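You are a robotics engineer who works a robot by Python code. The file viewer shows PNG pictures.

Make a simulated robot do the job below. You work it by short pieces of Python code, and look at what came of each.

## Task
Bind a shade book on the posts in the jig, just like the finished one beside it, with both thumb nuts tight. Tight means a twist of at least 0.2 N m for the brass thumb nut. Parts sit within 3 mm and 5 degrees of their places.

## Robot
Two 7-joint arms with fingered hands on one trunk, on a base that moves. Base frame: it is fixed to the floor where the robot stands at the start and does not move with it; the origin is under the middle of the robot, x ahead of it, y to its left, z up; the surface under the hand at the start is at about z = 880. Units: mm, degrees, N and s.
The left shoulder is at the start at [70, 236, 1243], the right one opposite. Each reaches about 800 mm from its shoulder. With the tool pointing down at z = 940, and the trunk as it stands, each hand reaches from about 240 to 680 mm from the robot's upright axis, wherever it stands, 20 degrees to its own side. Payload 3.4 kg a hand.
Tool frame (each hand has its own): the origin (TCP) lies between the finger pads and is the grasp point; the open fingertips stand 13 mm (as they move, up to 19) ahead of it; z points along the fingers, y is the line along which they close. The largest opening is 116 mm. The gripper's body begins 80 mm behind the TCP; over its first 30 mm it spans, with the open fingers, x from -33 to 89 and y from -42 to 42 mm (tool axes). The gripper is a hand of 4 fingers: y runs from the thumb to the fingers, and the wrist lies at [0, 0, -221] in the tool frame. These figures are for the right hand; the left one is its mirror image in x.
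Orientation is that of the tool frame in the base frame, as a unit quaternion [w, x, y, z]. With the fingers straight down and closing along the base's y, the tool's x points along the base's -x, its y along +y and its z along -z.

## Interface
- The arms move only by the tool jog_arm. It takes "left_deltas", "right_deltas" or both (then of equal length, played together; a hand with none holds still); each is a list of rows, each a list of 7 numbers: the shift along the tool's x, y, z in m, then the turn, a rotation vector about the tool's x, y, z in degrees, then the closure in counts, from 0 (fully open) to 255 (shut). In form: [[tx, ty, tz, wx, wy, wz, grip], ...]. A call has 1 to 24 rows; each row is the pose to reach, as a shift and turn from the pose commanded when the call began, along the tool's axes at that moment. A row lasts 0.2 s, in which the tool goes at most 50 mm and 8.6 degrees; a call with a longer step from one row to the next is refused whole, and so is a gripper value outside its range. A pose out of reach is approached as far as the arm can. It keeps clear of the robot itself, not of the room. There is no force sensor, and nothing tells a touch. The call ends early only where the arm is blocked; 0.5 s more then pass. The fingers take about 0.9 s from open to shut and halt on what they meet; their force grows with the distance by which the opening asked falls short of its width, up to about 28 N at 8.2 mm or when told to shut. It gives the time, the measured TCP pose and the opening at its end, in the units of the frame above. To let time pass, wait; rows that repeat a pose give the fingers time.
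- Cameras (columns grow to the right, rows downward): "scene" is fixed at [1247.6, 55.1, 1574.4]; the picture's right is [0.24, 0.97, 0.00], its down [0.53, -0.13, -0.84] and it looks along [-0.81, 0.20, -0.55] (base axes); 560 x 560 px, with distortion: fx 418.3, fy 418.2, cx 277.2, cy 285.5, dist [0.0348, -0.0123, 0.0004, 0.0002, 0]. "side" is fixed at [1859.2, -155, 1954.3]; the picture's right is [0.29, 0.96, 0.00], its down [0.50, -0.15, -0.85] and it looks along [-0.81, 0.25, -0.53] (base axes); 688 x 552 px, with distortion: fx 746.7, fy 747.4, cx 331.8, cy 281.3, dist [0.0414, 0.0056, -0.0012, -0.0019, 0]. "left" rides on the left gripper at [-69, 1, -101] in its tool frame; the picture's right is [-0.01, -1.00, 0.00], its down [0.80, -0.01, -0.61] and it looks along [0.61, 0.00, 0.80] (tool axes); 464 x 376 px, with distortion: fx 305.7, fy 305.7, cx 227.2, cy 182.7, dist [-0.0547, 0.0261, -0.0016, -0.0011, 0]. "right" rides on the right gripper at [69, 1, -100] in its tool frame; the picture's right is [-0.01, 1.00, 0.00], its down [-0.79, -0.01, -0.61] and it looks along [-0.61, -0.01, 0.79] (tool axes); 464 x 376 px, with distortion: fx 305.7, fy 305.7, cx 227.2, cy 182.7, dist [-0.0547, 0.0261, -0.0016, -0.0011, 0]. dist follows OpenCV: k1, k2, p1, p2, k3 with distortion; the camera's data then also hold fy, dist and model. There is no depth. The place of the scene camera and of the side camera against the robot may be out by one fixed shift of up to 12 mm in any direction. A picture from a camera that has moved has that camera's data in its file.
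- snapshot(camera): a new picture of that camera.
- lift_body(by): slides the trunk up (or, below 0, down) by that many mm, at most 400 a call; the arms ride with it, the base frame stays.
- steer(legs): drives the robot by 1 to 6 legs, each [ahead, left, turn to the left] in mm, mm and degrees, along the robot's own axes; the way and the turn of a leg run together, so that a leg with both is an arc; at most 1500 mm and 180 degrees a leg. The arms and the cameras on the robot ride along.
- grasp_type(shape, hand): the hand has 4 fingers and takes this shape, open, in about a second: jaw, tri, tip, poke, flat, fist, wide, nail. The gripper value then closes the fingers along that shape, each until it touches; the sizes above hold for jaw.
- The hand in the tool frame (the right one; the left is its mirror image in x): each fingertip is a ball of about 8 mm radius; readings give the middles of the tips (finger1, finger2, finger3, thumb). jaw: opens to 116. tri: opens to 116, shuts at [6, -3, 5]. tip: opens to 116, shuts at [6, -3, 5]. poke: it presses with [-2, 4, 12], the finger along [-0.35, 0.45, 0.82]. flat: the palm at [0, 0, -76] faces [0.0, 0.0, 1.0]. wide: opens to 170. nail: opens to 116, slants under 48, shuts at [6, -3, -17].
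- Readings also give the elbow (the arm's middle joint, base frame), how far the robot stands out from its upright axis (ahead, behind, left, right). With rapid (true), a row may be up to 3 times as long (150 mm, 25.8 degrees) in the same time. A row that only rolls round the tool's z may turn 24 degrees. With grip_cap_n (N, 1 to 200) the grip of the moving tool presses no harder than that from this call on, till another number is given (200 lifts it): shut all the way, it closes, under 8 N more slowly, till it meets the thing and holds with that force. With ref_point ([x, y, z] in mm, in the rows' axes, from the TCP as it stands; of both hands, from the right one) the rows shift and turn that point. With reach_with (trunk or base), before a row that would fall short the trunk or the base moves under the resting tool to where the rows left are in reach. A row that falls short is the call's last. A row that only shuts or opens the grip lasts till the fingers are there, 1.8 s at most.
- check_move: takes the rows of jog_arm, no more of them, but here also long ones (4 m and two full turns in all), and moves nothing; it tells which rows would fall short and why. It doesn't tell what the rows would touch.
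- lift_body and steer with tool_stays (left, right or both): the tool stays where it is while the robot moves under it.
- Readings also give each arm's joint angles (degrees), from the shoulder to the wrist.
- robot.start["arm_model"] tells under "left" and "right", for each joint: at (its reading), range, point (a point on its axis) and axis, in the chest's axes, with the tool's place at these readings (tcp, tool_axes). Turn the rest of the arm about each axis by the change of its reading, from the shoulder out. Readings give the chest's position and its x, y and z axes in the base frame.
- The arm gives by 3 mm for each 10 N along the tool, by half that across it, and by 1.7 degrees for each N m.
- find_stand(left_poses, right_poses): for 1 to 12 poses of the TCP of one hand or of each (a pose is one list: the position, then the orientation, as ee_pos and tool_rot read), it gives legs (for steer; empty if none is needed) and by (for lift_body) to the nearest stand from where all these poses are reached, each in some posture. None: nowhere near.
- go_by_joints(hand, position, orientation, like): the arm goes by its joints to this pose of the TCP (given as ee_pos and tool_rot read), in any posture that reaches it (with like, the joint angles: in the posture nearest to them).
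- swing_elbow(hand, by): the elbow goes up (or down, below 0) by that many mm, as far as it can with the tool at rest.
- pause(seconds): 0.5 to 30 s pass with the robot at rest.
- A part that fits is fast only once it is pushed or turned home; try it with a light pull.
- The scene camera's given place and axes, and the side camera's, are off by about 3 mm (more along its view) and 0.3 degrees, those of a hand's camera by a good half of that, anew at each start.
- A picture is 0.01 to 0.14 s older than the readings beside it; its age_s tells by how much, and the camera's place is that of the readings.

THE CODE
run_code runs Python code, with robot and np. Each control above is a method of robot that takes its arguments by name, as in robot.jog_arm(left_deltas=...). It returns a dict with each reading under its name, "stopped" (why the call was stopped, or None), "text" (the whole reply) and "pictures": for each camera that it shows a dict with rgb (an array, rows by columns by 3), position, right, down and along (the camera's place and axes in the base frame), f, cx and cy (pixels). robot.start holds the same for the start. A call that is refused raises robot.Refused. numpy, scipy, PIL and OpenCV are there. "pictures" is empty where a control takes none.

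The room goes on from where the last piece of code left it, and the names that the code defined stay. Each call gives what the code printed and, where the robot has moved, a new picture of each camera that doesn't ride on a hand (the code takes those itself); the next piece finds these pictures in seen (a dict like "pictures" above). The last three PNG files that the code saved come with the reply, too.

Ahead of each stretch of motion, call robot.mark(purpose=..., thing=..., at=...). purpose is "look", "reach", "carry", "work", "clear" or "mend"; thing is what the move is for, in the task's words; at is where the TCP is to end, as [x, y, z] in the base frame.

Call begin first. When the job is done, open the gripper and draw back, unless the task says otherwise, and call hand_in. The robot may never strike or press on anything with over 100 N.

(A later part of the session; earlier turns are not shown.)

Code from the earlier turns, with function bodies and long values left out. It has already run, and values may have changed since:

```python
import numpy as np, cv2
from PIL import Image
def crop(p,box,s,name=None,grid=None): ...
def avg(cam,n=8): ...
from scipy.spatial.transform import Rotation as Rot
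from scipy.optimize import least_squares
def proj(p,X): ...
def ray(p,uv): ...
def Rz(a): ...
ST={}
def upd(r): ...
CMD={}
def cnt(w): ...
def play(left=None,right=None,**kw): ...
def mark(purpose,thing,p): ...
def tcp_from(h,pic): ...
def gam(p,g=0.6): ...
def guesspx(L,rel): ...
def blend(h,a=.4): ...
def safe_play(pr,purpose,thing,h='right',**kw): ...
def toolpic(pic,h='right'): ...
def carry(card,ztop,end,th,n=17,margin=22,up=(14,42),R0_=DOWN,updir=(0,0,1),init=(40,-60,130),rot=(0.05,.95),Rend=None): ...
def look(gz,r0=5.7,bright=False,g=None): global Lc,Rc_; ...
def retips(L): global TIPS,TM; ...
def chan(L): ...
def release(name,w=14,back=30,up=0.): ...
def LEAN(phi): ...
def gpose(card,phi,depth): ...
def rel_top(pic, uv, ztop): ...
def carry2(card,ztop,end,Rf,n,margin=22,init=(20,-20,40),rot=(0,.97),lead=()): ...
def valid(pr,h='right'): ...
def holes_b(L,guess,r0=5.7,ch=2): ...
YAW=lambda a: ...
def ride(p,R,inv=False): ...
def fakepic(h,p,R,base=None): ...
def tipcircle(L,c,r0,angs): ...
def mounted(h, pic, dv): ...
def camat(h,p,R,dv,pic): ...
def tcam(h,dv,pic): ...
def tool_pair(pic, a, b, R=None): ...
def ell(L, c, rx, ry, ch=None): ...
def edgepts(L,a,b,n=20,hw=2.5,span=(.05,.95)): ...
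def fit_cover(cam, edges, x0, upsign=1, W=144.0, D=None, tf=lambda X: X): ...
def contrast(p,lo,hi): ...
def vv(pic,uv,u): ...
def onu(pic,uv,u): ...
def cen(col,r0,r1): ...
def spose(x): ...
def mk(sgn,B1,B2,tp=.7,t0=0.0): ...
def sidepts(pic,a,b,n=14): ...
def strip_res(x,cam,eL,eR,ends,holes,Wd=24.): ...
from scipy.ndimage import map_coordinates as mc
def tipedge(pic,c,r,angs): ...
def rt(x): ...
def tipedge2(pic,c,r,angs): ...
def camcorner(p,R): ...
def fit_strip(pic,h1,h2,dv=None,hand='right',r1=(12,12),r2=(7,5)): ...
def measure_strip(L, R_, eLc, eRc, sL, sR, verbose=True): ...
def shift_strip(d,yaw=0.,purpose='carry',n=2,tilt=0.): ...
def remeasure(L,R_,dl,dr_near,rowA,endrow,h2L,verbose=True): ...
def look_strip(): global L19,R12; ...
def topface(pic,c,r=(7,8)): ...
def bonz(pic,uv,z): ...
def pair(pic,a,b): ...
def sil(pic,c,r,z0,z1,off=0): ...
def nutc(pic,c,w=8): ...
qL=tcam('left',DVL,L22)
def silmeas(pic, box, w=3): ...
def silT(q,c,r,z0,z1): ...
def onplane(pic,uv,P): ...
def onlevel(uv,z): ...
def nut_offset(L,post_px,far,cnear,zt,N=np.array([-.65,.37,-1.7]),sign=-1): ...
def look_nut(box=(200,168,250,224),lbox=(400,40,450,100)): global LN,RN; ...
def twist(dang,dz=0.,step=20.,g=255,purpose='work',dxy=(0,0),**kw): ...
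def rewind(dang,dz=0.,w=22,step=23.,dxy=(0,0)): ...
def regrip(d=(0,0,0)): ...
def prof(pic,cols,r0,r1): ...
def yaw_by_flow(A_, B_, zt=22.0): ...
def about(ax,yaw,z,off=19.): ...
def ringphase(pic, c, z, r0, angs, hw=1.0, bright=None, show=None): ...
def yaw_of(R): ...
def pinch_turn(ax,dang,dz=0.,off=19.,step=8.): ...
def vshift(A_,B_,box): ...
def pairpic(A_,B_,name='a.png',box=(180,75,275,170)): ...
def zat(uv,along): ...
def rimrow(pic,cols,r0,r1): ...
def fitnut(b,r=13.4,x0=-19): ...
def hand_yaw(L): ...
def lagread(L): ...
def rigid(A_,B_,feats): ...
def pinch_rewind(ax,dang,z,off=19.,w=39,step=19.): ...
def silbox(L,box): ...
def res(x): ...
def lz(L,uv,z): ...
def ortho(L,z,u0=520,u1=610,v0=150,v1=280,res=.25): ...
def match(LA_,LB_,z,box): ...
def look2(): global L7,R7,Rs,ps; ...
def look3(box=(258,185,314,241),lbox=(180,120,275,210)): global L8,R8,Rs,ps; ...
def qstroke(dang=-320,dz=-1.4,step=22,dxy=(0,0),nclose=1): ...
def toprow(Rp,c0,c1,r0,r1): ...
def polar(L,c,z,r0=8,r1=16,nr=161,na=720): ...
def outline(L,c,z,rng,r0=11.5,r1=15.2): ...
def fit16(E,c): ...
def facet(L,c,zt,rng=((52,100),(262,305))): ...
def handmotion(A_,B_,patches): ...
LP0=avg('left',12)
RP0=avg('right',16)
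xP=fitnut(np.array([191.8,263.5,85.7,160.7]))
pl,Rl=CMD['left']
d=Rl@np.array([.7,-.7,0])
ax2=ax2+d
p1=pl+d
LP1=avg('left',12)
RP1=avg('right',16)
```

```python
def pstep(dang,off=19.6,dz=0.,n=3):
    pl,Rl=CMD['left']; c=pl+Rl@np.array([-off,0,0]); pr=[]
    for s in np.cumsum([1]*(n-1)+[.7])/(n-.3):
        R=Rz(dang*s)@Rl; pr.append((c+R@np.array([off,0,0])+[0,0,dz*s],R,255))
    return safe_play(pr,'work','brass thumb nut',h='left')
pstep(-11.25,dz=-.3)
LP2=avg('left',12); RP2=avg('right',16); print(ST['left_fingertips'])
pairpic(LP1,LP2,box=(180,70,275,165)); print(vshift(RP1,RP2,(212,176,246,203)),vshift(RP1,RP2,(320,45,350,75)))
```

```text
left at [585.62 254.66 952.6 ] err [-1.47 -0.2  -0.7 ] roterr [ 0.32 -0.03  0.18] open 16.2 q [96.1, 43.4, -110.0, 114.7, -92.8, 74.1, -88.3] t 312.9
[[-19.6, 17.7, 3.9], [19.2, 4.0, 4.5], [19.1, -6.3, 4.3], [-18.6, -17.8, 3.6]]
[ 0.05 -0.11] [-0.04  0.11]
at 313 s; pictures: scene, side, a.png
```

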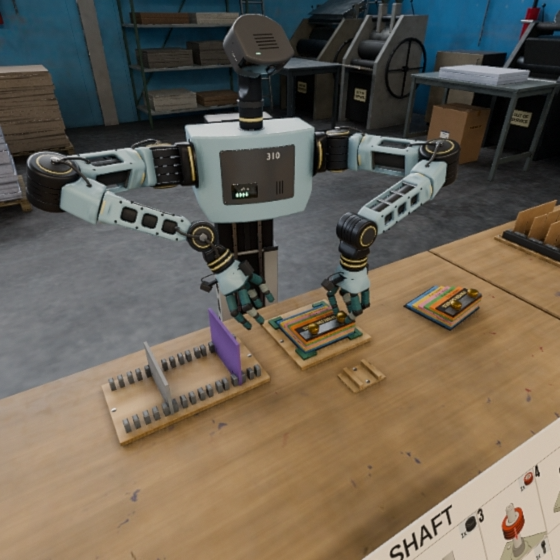

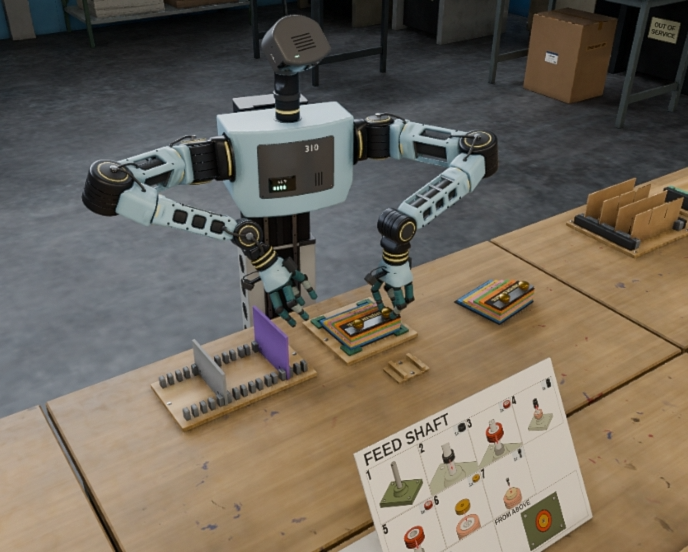

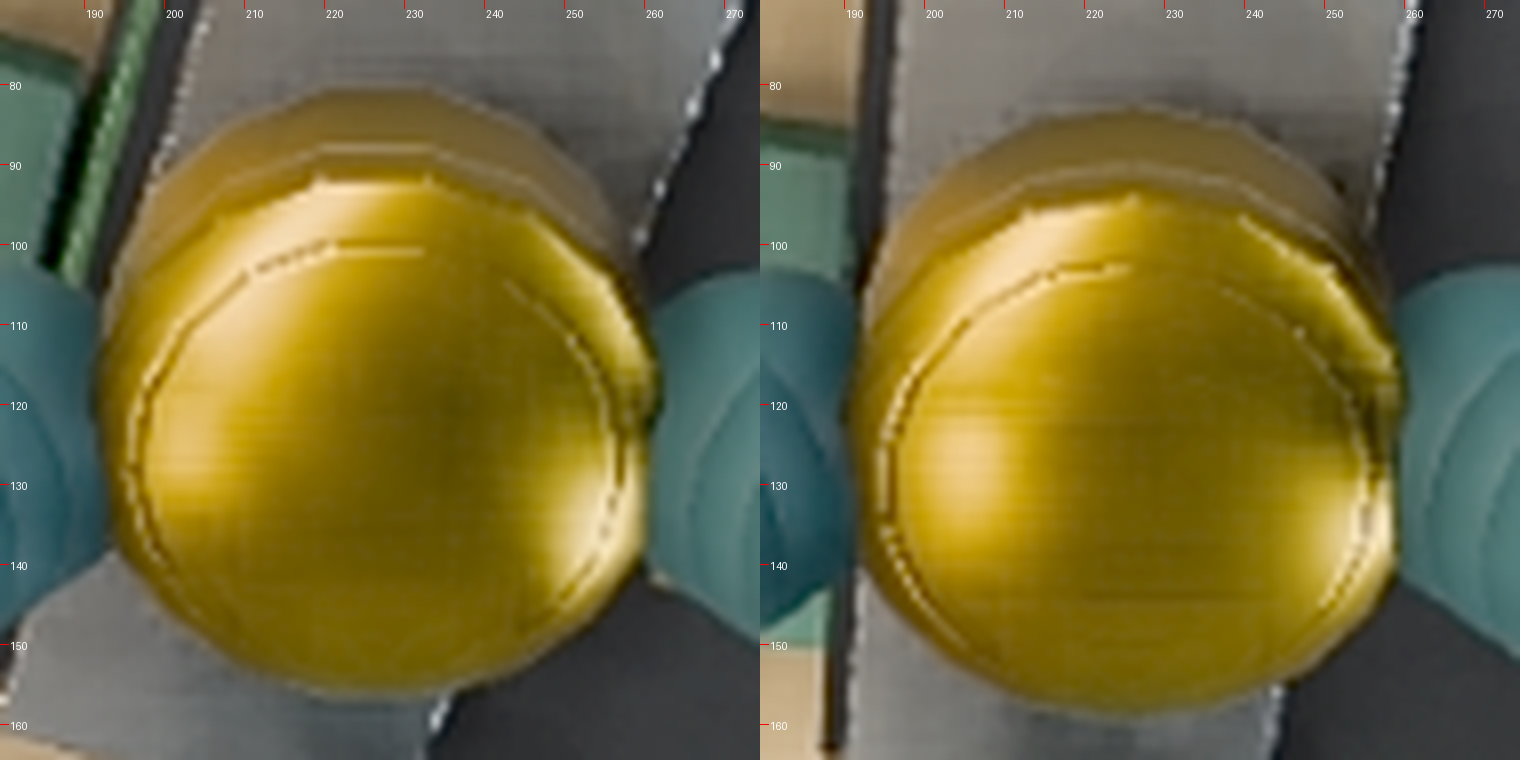

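```python
def nutang(L,c,zt,edge,near=((128,232),),farr=((-55,55),)):
    # facet phase (tool frame) from the head's lower near edge and upper far edge; strip direction from one of its edges
    E1=outline(L,c,zt+12.8,near); r1=fit16(E1,c); E1=outline(L,r1[:2],zt+12.8,near)
    def f(x):
        d=E1-x[:2]; an=np.arctan2(d[:,1],d[:,0]); ph=(an-x[2])%(np.pi/8)-np.pi/16
        return np.hypot(*d.T)*np.cos(ph)-x[3]*np.cos(np.pi/16)
    S=[least_squares(lambda x:np.r_[f(x),2*(x[3]-13.5)],[c[0],c[1],p,13.5],loss='soft_l1',f_scale=.08) for p in np.arange(6)*np.pi/48]; s=min(S,key=lambda s:s.cost)
    E=edgepts(L,*edge); X=[]
    for uv in E:
        o,d=ray(qL,uv); X.append(o+d*(zt+16-o[2])/d[2])
    X=np.array(X)[:,:2]; d=np.linalg.svd(X-X.mean(0))[2][0]; a=np.degrees(np.arctan2(d[1],d[0])); a=(a+90)%180-90
    ph=np.degrees(s.x[2])%22.5
    print('centre',s.x[:2],'phase',round(ph,1),'strip',round(a,2),'nut against strip',round((ph-a)%22.5,1),'cost',round(s.cost,3),[round(q.cost,2) for q in S]); return (ph-a)%22.5
im=Image.new('RGB',(1860,640))
for i,L in enumerate((LP0,LP1,LP2)): im.paste(crop(gam(L),(160,0,315,160),4,None,grid=10),(620*i,0))
im.save('a.png')
```

```text
at 313 s; pictures: a.png
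```

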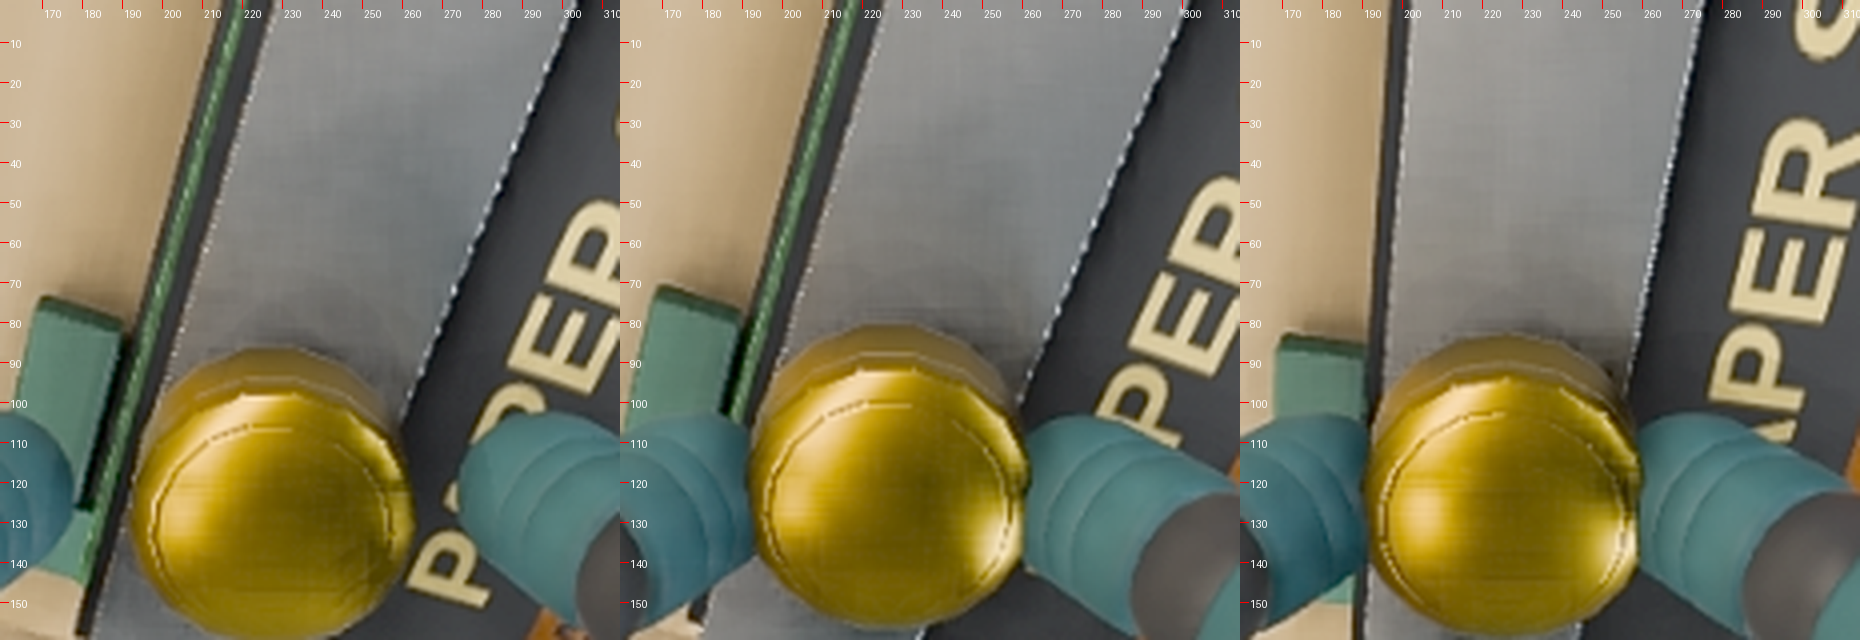

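```python
nutang(LP0,(-18.0,-.8),-.9,((302.5,1),(264,94)))
nutang(LP1,(-20.2,-.5),-.9,((301.5,1),(264,90)))
nutang(LP2,(-19.3,-.1),-1.2,((275.5,1),(258.5,90)))
```

```text
centre [-17.86  -0.71] phase 9.4 strip 17.91 nut against strip 14.0 cost 2.058 [np.float64(2.06), np.float64(2.06), np.float64(2.06), np.float64(2.06), np.float64(2.06), np.float64(2.06)]
centre [-20.12  -0.37] phase 12.9 strip 18.32 nut against strip 17.1 cost 2.562 [np.float64(2.56), np.float64(2.56), np.float64(2.56), np.float64(2.56), np.float64(2.56), np.float64(2.56)]
centre [-19.08   0.07] phase 2.3 strip 6.94 nut against strip 17.9 cost 1.953 [np.float64(1.95), np.float64(1.95), np.float64(1.95), np.float64(1.95), np.float64(1.95), np.float64(1.95)]
at 313 s; pictures: none, as the robot has not moved
```

```python
def snug(dang,off=19.3,dz=0.,dx=0.,n=1):
    pl,Rl=CMD['left']; c=pl+Rl@np.array([-off,0,0]); pr=[]
    for s in list(np.arange(1,n+1)/n)+[1.]:
        R=Rz(dang*s)@Rl; pr.append((c+R@np.array([off+dx*s,0,0])+[0,0,dz*s],R,255))
    mark('work','brass thumb nut',pr[-1][0]); return play(left=pr,rapid=True)
snug(-17)
LP3=avg('left',12); RP3=avg('right',16); print(ST['left_fingertips'])
pairpic(LP2,LP3,box=(180,70,275,165)); print(vshift(RP2,RP3,(212,176,246,203)),vshift(RP2,RP3,(320,45,350,75)))
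crop(gam(LP3),(130,0,315,170),5,'b.png',grid=10)
```

```text
left at [590.03 254.05 952.5 ] err [-2.76 -0.64 -0.8 ] roterr [ 0.06 -0.1  -0.  ] open 16.3 q [95.8, 43.4, -109.6, 113.8, -92.8, 74.1, -106.2] t 313.7
[[-19.6, 17.7, 3.9], [19.2, 4.0, 4.5], [19.1, -6.3, 4.3], [-19.5, -17.5, 3.0]]
[0.58 0.08] [ 1.06 -0.57]
at 314 s; pictures: scene, side, a.png, b.png
```

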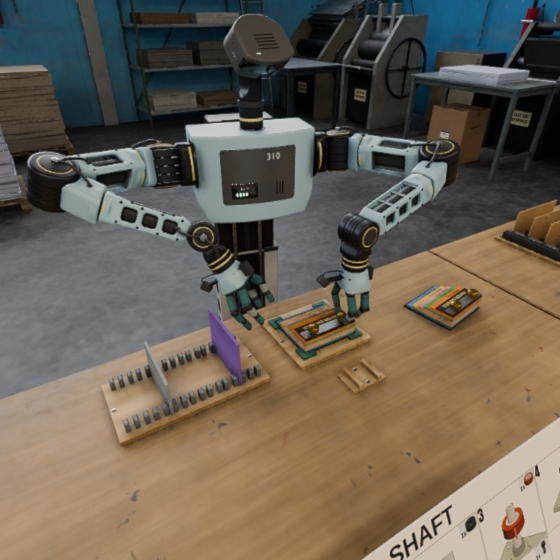

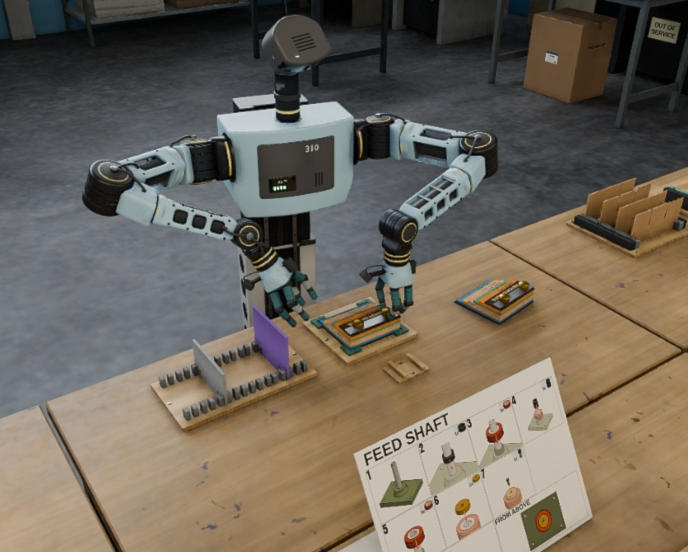

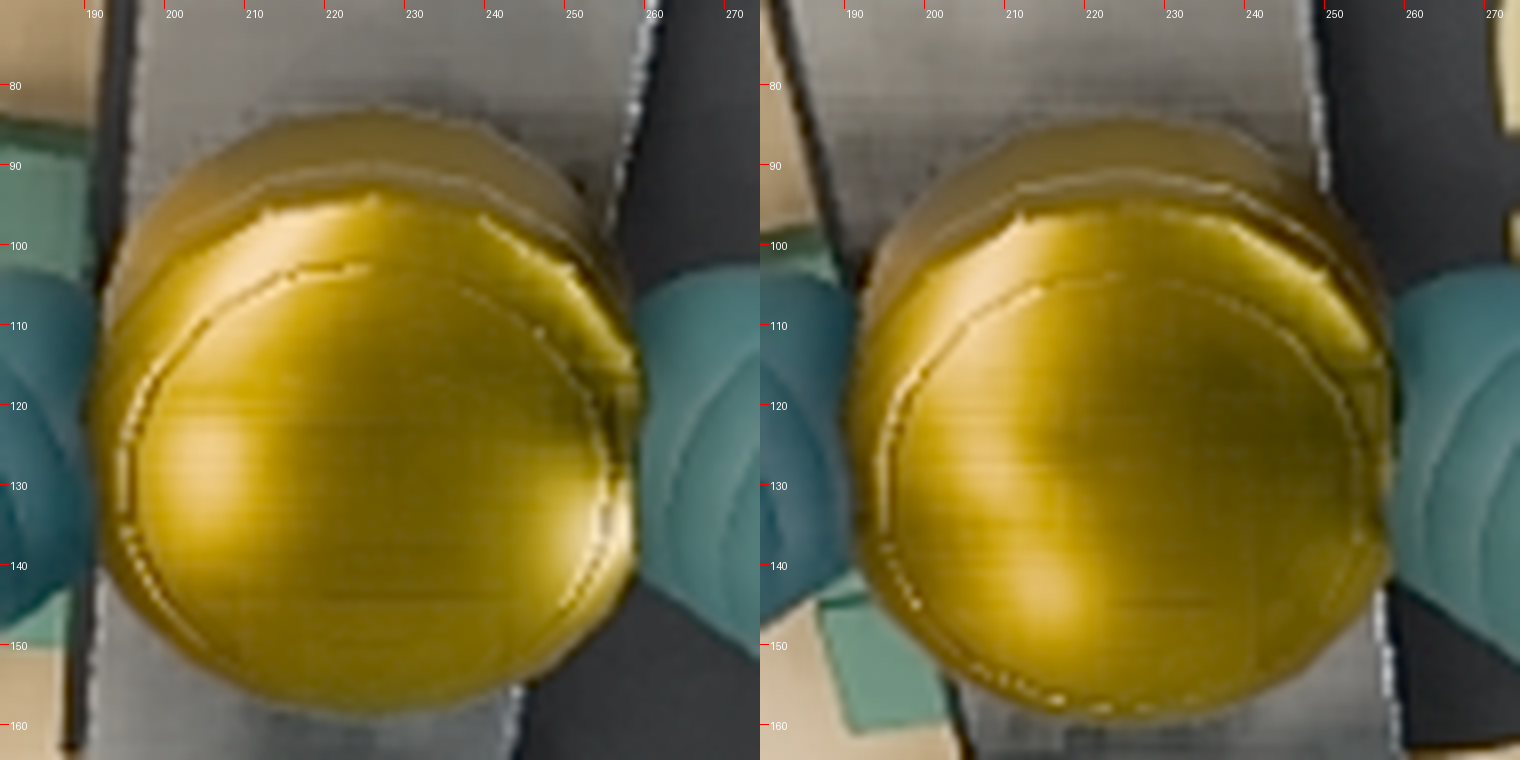

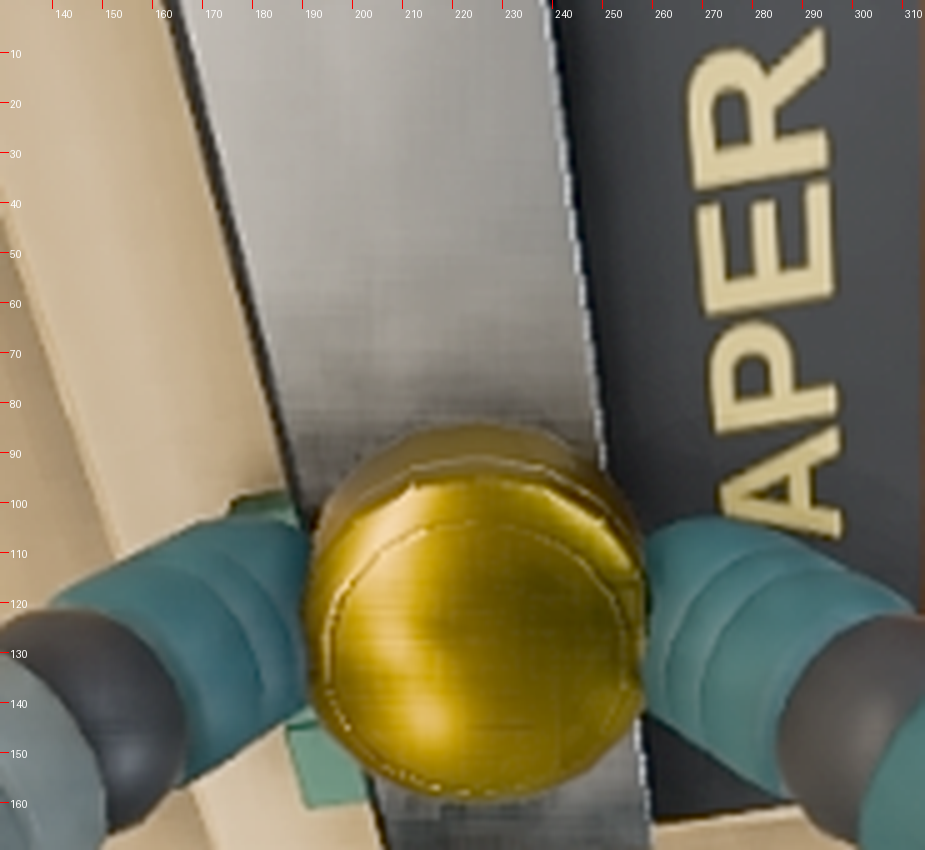

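```python
snug(-17,off=19.)
LP4=avg('left',12); RP4=avg('right',16); print(ST['left_fingertips'])
pairpic(LP3,LP4,box=(180,70,275,165)); print(vshift(RP3,RP4,(212,176,246,203)),vshift(RP3,RP4,(320,45,350,75)))
```

```text
left at [596.77 250.75 951.7 ] err [-1.35 -2.13 -1.6 ] roterr [ 0.19 -0.17 -0.04] open 15.0 q [95.4, 42.9, -109.2, 112.6, -92.7, 74.2, -124.0] t 314.6
[[-20.0, 14.4, 3.0], [18.6, 5.0, 5.0], [19.3, 3.0, -2.7], [-18.1, -14.7, 2.3]]
[1.08 0.18] [0.45 0.67]
at 315 s; pictures: scene, side, a.png
```

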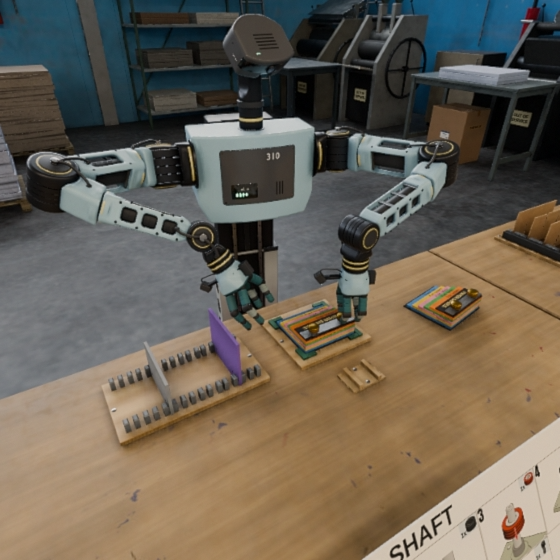

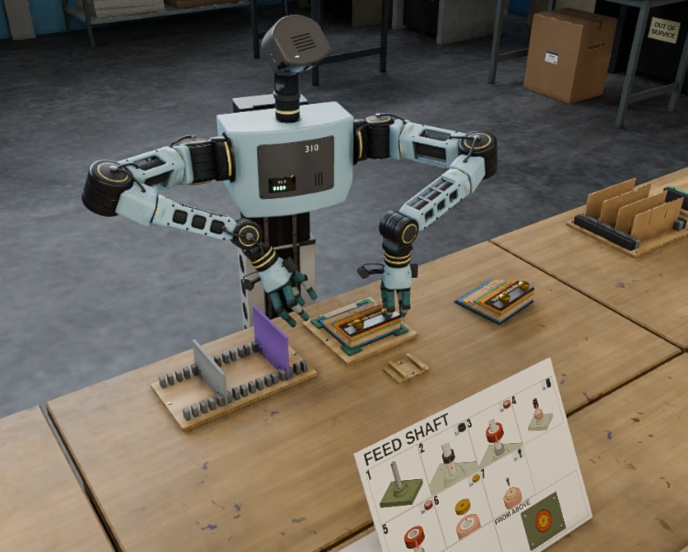

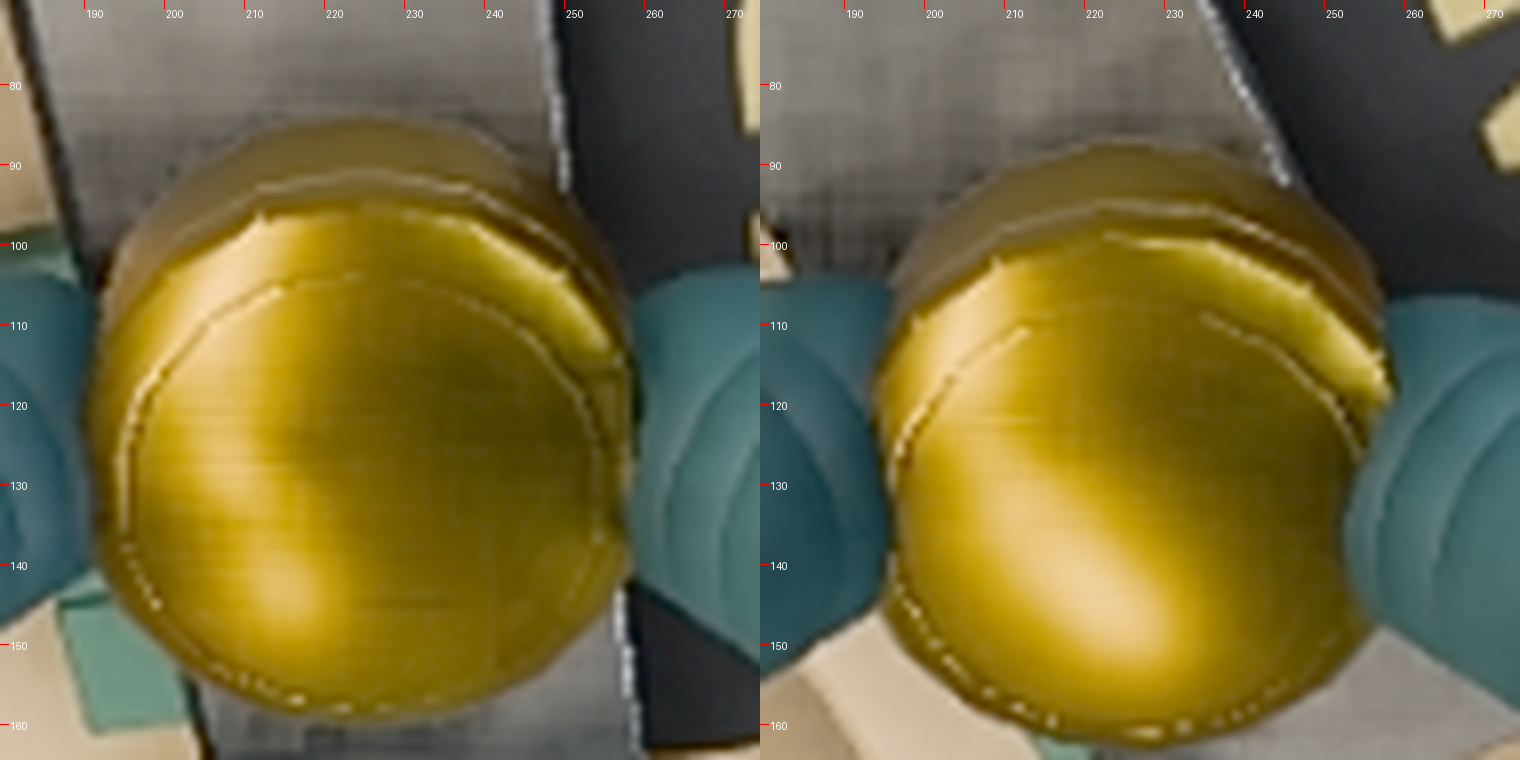

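```python
snug(-17,off=18.2,dx=.9)
LP5=avg('left',12); RP5=avg('right',16); print(ST['left_fingertips'])
pairpic(LP4,LP5,box=(180,75,275,170)); print(vshift(RP4,RP5,(212,176,246,203)),vshift(RP4,RP5,(320,45,350,75)))
im=Image.new('RGB',(1856,752)); im.paste(crop(gam(LP5),(0,0,464,376),2),(0,0)); im.paste(crop(gam(RP5),(140,40,372,228),4),(928,0)); im.save('b.png')
```

```text
left at [600.91 249.59 951.5 ] err [-2.2  -0.79 -1.8 ] roterr [0.16 0.28 0.12] open 14.8 q [94.9, 42.2, -108.7, 110.7, -91.9, 74.4, -142.2] t 315.3
[[-20.0, 14.4, 3.0], [18.6, 5.0, 5.0], [19.3, 3.0, -2.7], [-18.1, -14.7, 2.3]]
[0.58 0.1 ] [0.14 0.36]
at 315 s; pictures: scene, side, a.png, b.png
```

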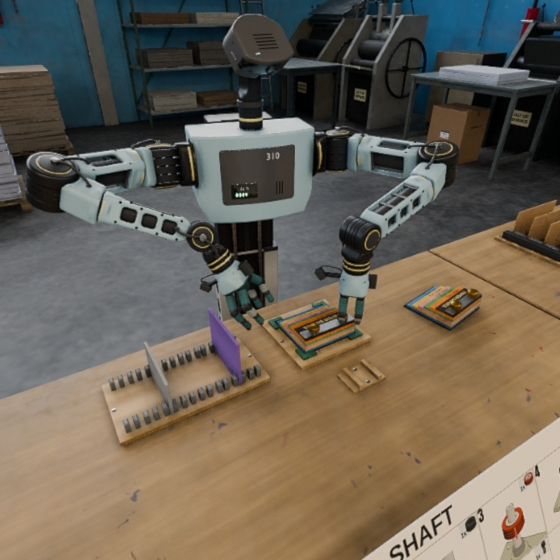

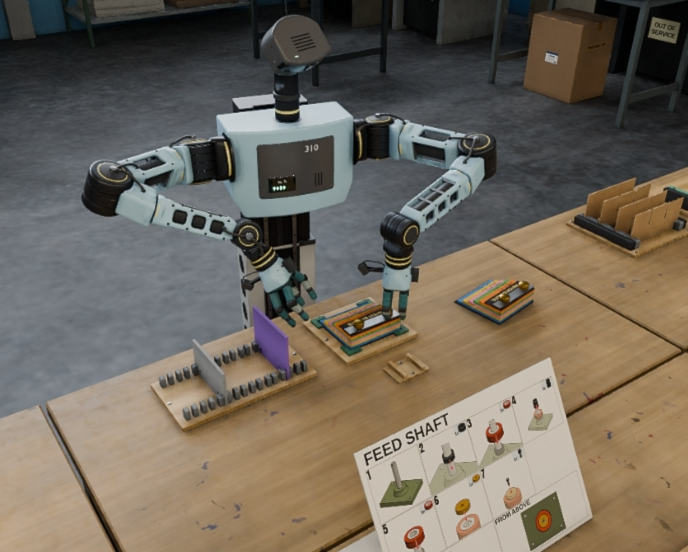

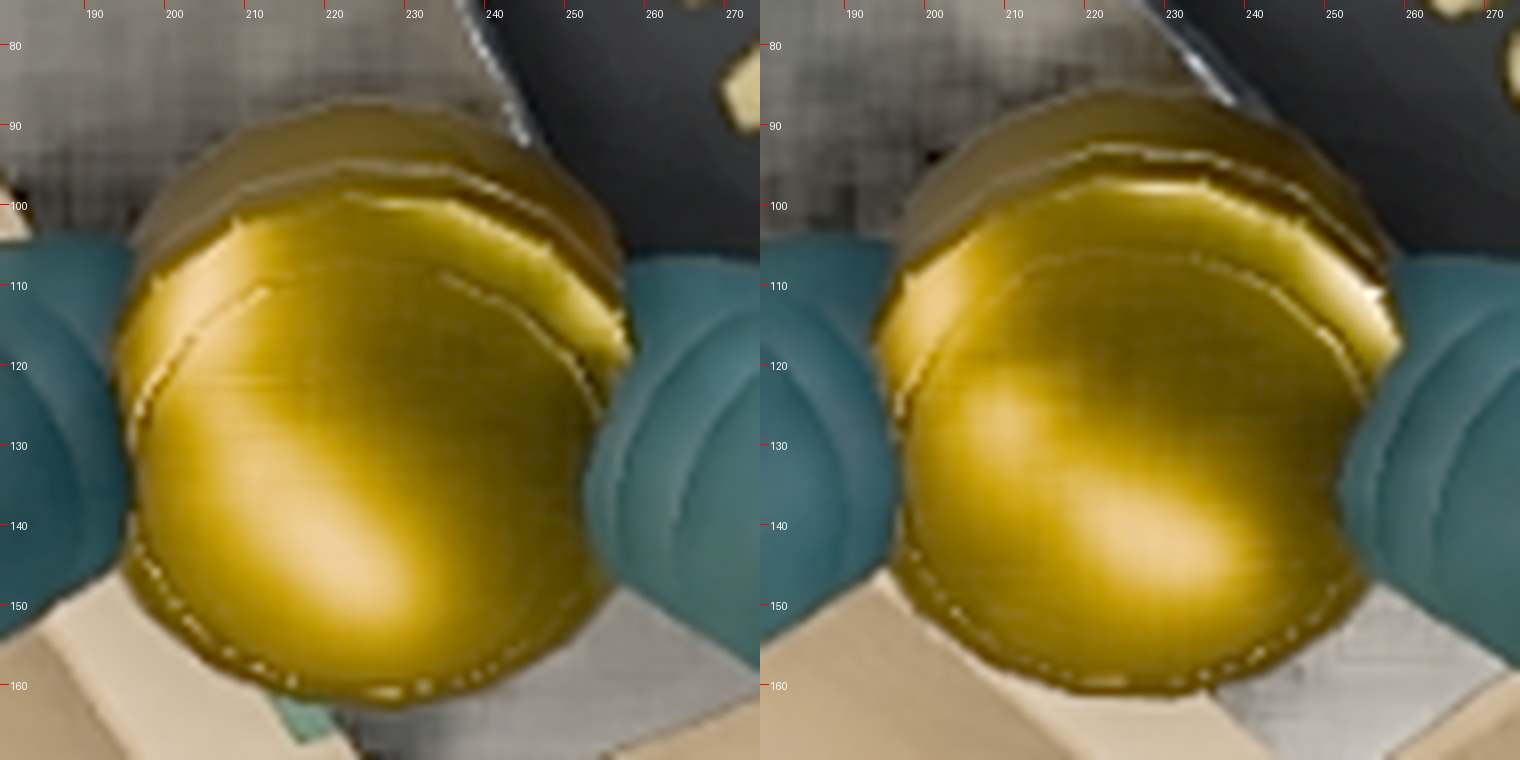

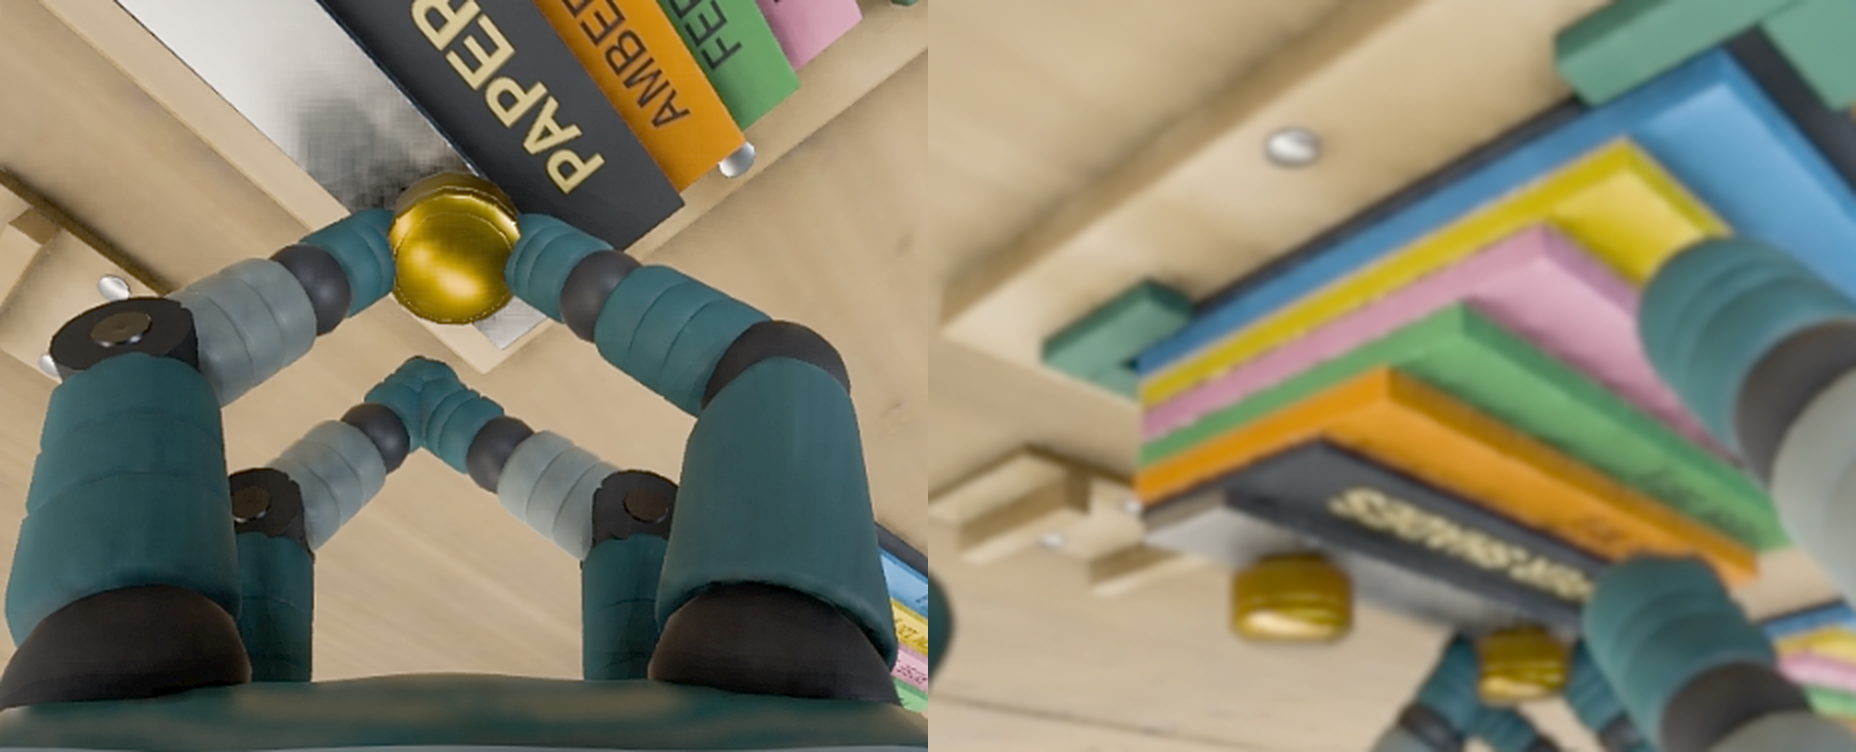

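```python
snug(-18,off=18.5,dx=.3)
LP6=avg('left',12); RP6=avg('right',16); print(ST['left_fingertips'])
pairpic(LP5,LP6,box=(180,75,275,170)); print(vshift(RP5,RP6,(212,176,246,203)),vshift(RP5,RP6,(320,45,350,75)))
lagread(LP6)
```

```text
left at [604.6  245.23 951.9 ] err [-2.24 -0.65 -1.4 ] roterr [ 0.12 -0.1   0.38] open 14.8 q [97.0, 40.9, -110.1, 109.8, -90.3, 73.6, -160.2] t 316.0
[[-20.0, 14.4, 3.0], [19.4, 6.1, 5.1], [19.3, 3.0, -2.7], [-18.6, -14.9, 2.5]]
[ 0.01 -0.28] [ 0.04 -0.08]
lag 0.31 0.38 err in tool [-2.4  -1.29  1.65]
at 316 s; pictures: scene, side, a.png
```

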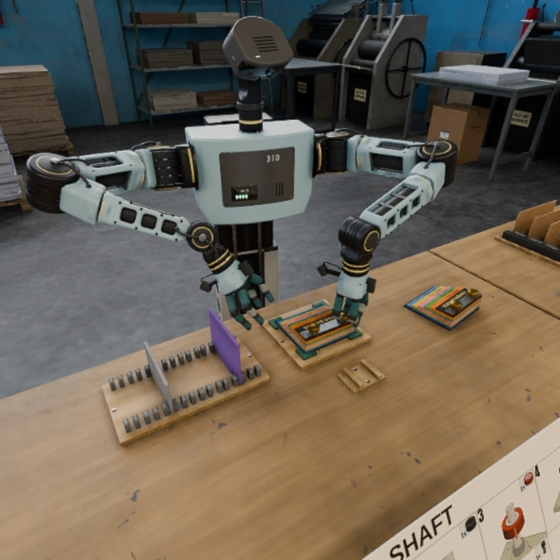

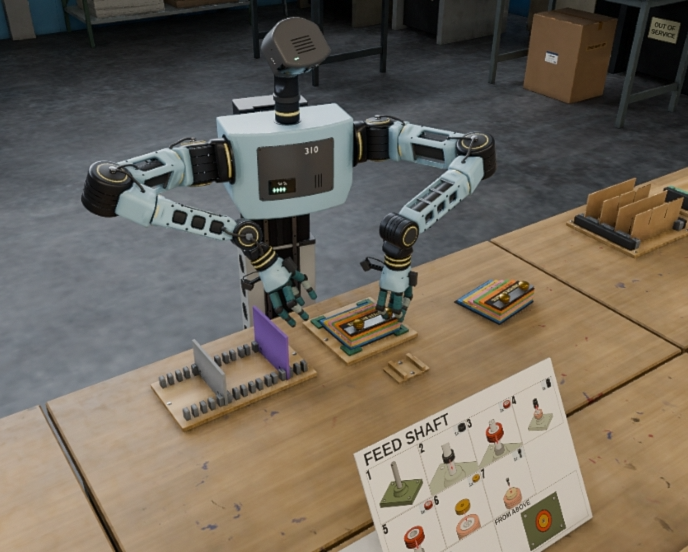

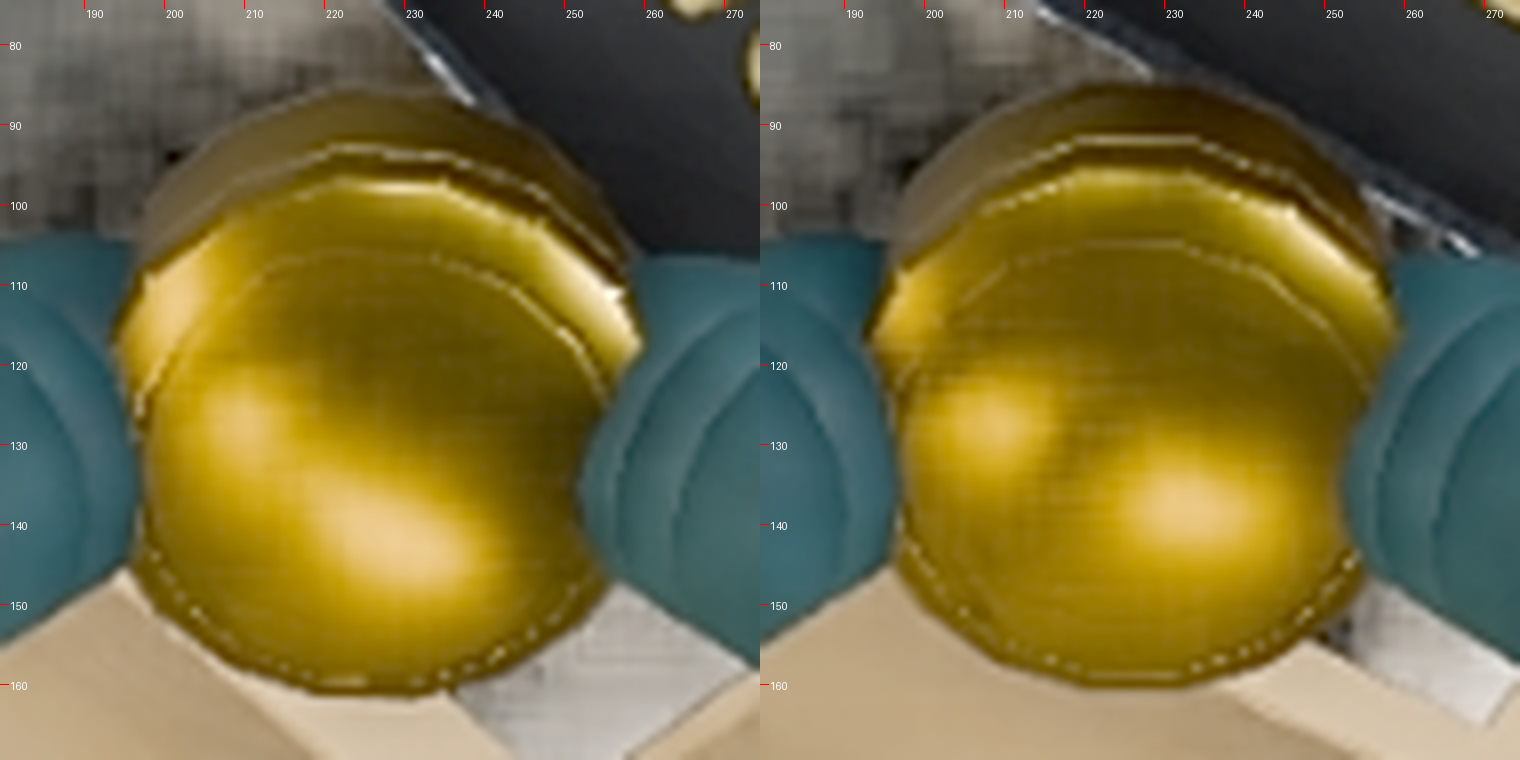

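```python
pl,Rl=CMD['left']; mark('work','brass thumb nut',pl); play(left=[(pl,Rl,cnt(38))])
LP7=avg('left',12); RP7=avg('right',16); print(ST['left_fingertips']); lagread(LP7)
im=Image.new('RGB',(1856,752)); im.paste(crop(gam(LP6),(0,0,464,376),2,None,grid=20),(0,0)); im.paste(crop(gam(LP7),(0,0,464,376),2,None,grid=20),(928,0)); im.save('a.png')
pairpic(LP6,LP7,'b.png',box=(180,75,275,170))
```

```text
left at [605.91 246.09 953.8 ] err [-0.93  0.21  0.5 ] roterr [0.1  0.12 0.27] open 39.1 q [97.2, 41.0, -110.0, 109.6, -89.9, 73.9, -160.7] t 317.3
[[-18.9, 27.2, 3.9], [18.6, 28.4, 4.4], [19.4, -25.5, 3.7], [-18.9, -26.5, 4.2]]
lag 0.27 0.27 err in tool [-1.48 -2.16  0.57]
at 317 s; pictures: scene, side, a.png, b.png
```

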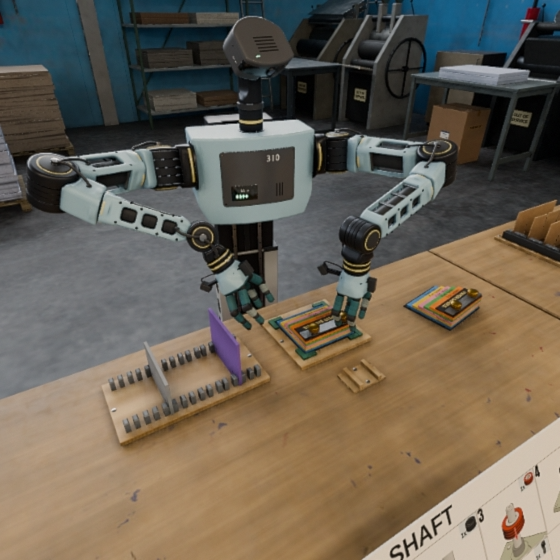

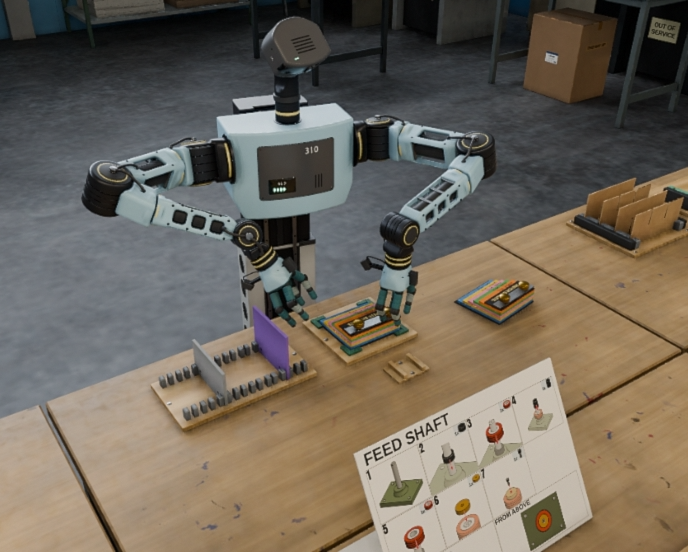

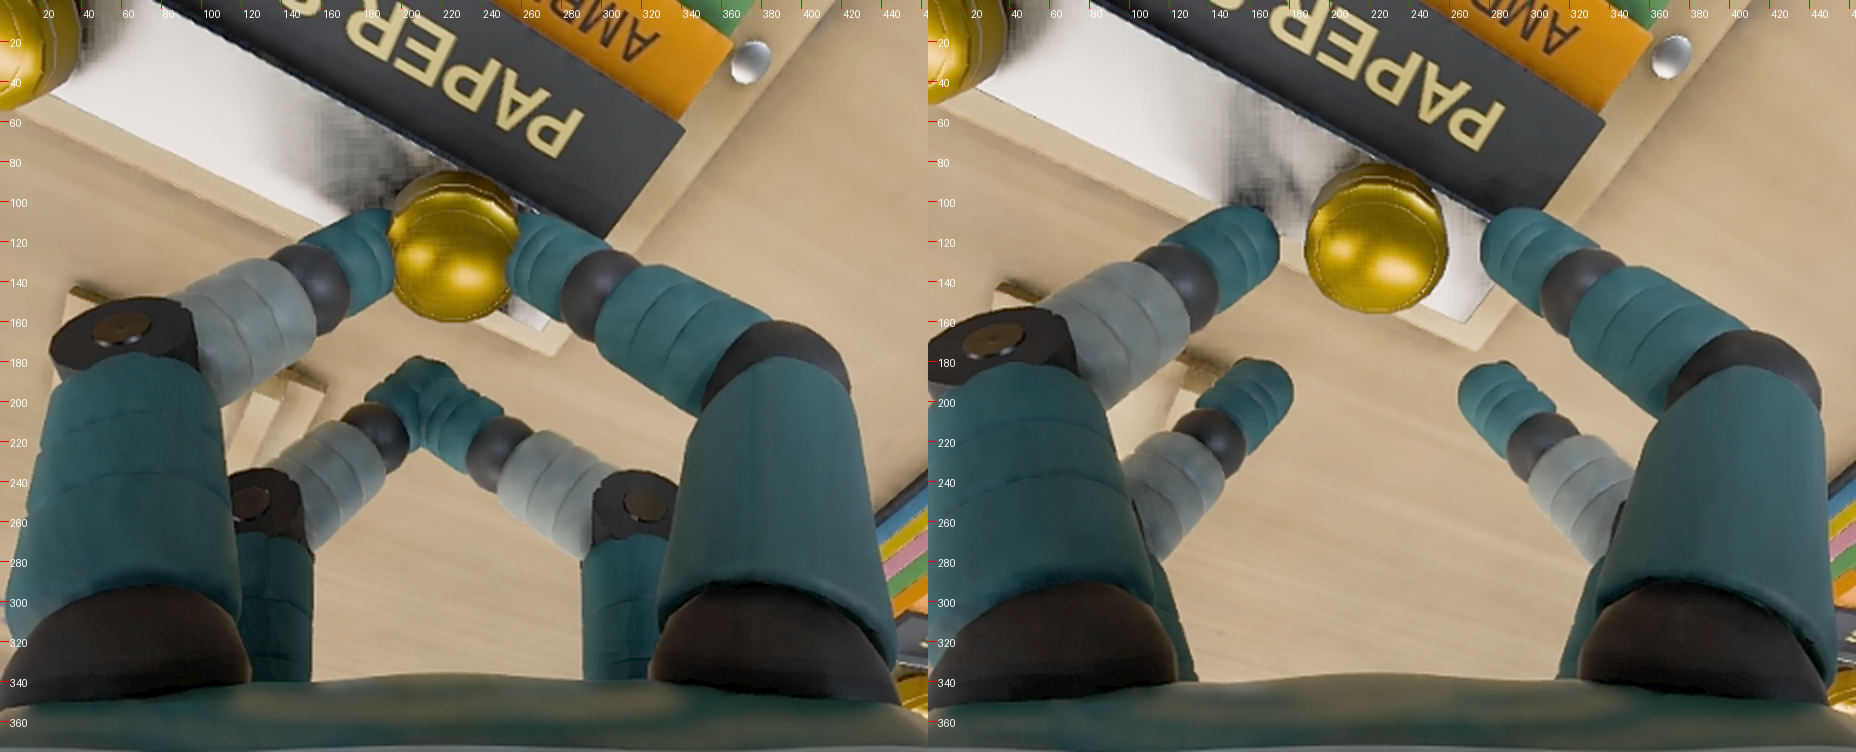

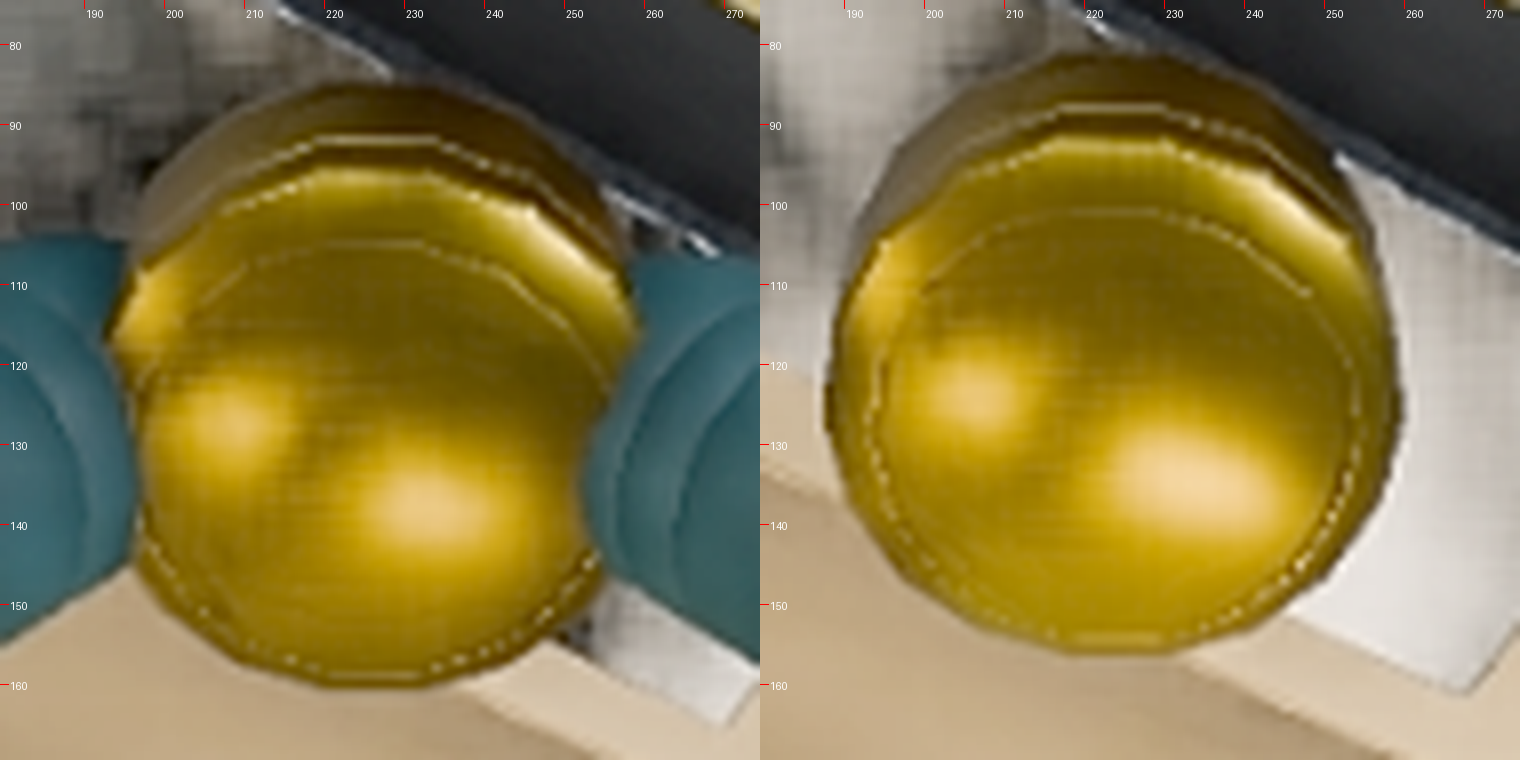

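```python
def shift2(A_,B_,c,w,g=(0,0)):
    a=gam(A_)['rgb'].astype(np.float32); b=gam(B_)['rgb'].astype(np.float32); Y,X=np.mgrid[c[1]-w:c[1]+w+1,c[0]-w:c[0]+w+1]
    def f(d):
        o=[]
        for k in range(3):
            u=a[Y,X,k]; v=mc(b[...,k],[Y+d[1],X+d[0]],order=3,mode='nearest'); u=u-u.mean(); v=v-v.mean(); o.append((u-v*(u.std()/v.std())).ravel())
        return np.concatenate(o)
    return least_squares(f,np.array(g,float)+.013,x_scale=1,diff_step=1e-3).x
def handmotion(A_,B_,patches,g):
    p,R=tcp_from('left',A_); X=[];Y=[]
    for (cx,cy,w,z) in patches:
        d=shift2(A_,B_,(cx,cy),w,g); X.append(R.T@(lz(A_,(cx,cy),z)-p)); Y.append(np.array([cx,cy])+d); print((cx,cy),d,end='; ')
    X=np.array(X);Y=np.array(Y)
    f=lambda x:(np.array(proj(qL,(X-x[:3])@Rot.from_rotvec(np.radians(x[3:])).as_matrix())).reshape(-1,2)-Y).ravel()
    s=least_squares(lambda x:np.r_[f(x),x[3:5]*.5,x[:3]*.02],np.zeros(6)+1e-3); print('\nshift',s.x[:3],'turn about tool x,y,z',s.x[3:],'rms',np.sqrt((f(s.x)**2).mean())); return s.x
handmotion(LP6,LP7,[(375,31,12,893),(276,174,5,892),(37,145,5,890),(408,8,7,892),(455,243,5,884)],(-3,-2))
handmotion(LP6,LP7,[(280,60,14,934),(200,22,14,934),(339,64,6,934),(315,15,12,930),(30,44,7,937)],(-3,-3))
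```

```text
(375, 31) [-3.32 -2.59]; (276, 174) [-1.67 -2.56]; (37, 145) [-0.38 -1.74]; (408, 8) [-4.75 -1.44]; (455, 243) [ 1.83 -5.64]; 
shift [-1.23 -2.51 -1.21] turn about tool x,y,z [-0.58  1.36  0.81] rms 1.1078118607894114
(280, 60) [-3.24 -3.56]; (200, 22) [-2.76 -3.17]; (339, 64) [-3.72 -3.64]; (315, 15) [-3.86 -3.38]; (30, 44) [-1.07 -3.04]; 
shift [ 0.75 -0.98 -1.84] turn about tool x,y,z [ 0.07 -0.01  0.09] rms 0.026319540013723716
at 317 s; pictures: none, as the robot has not moved
```

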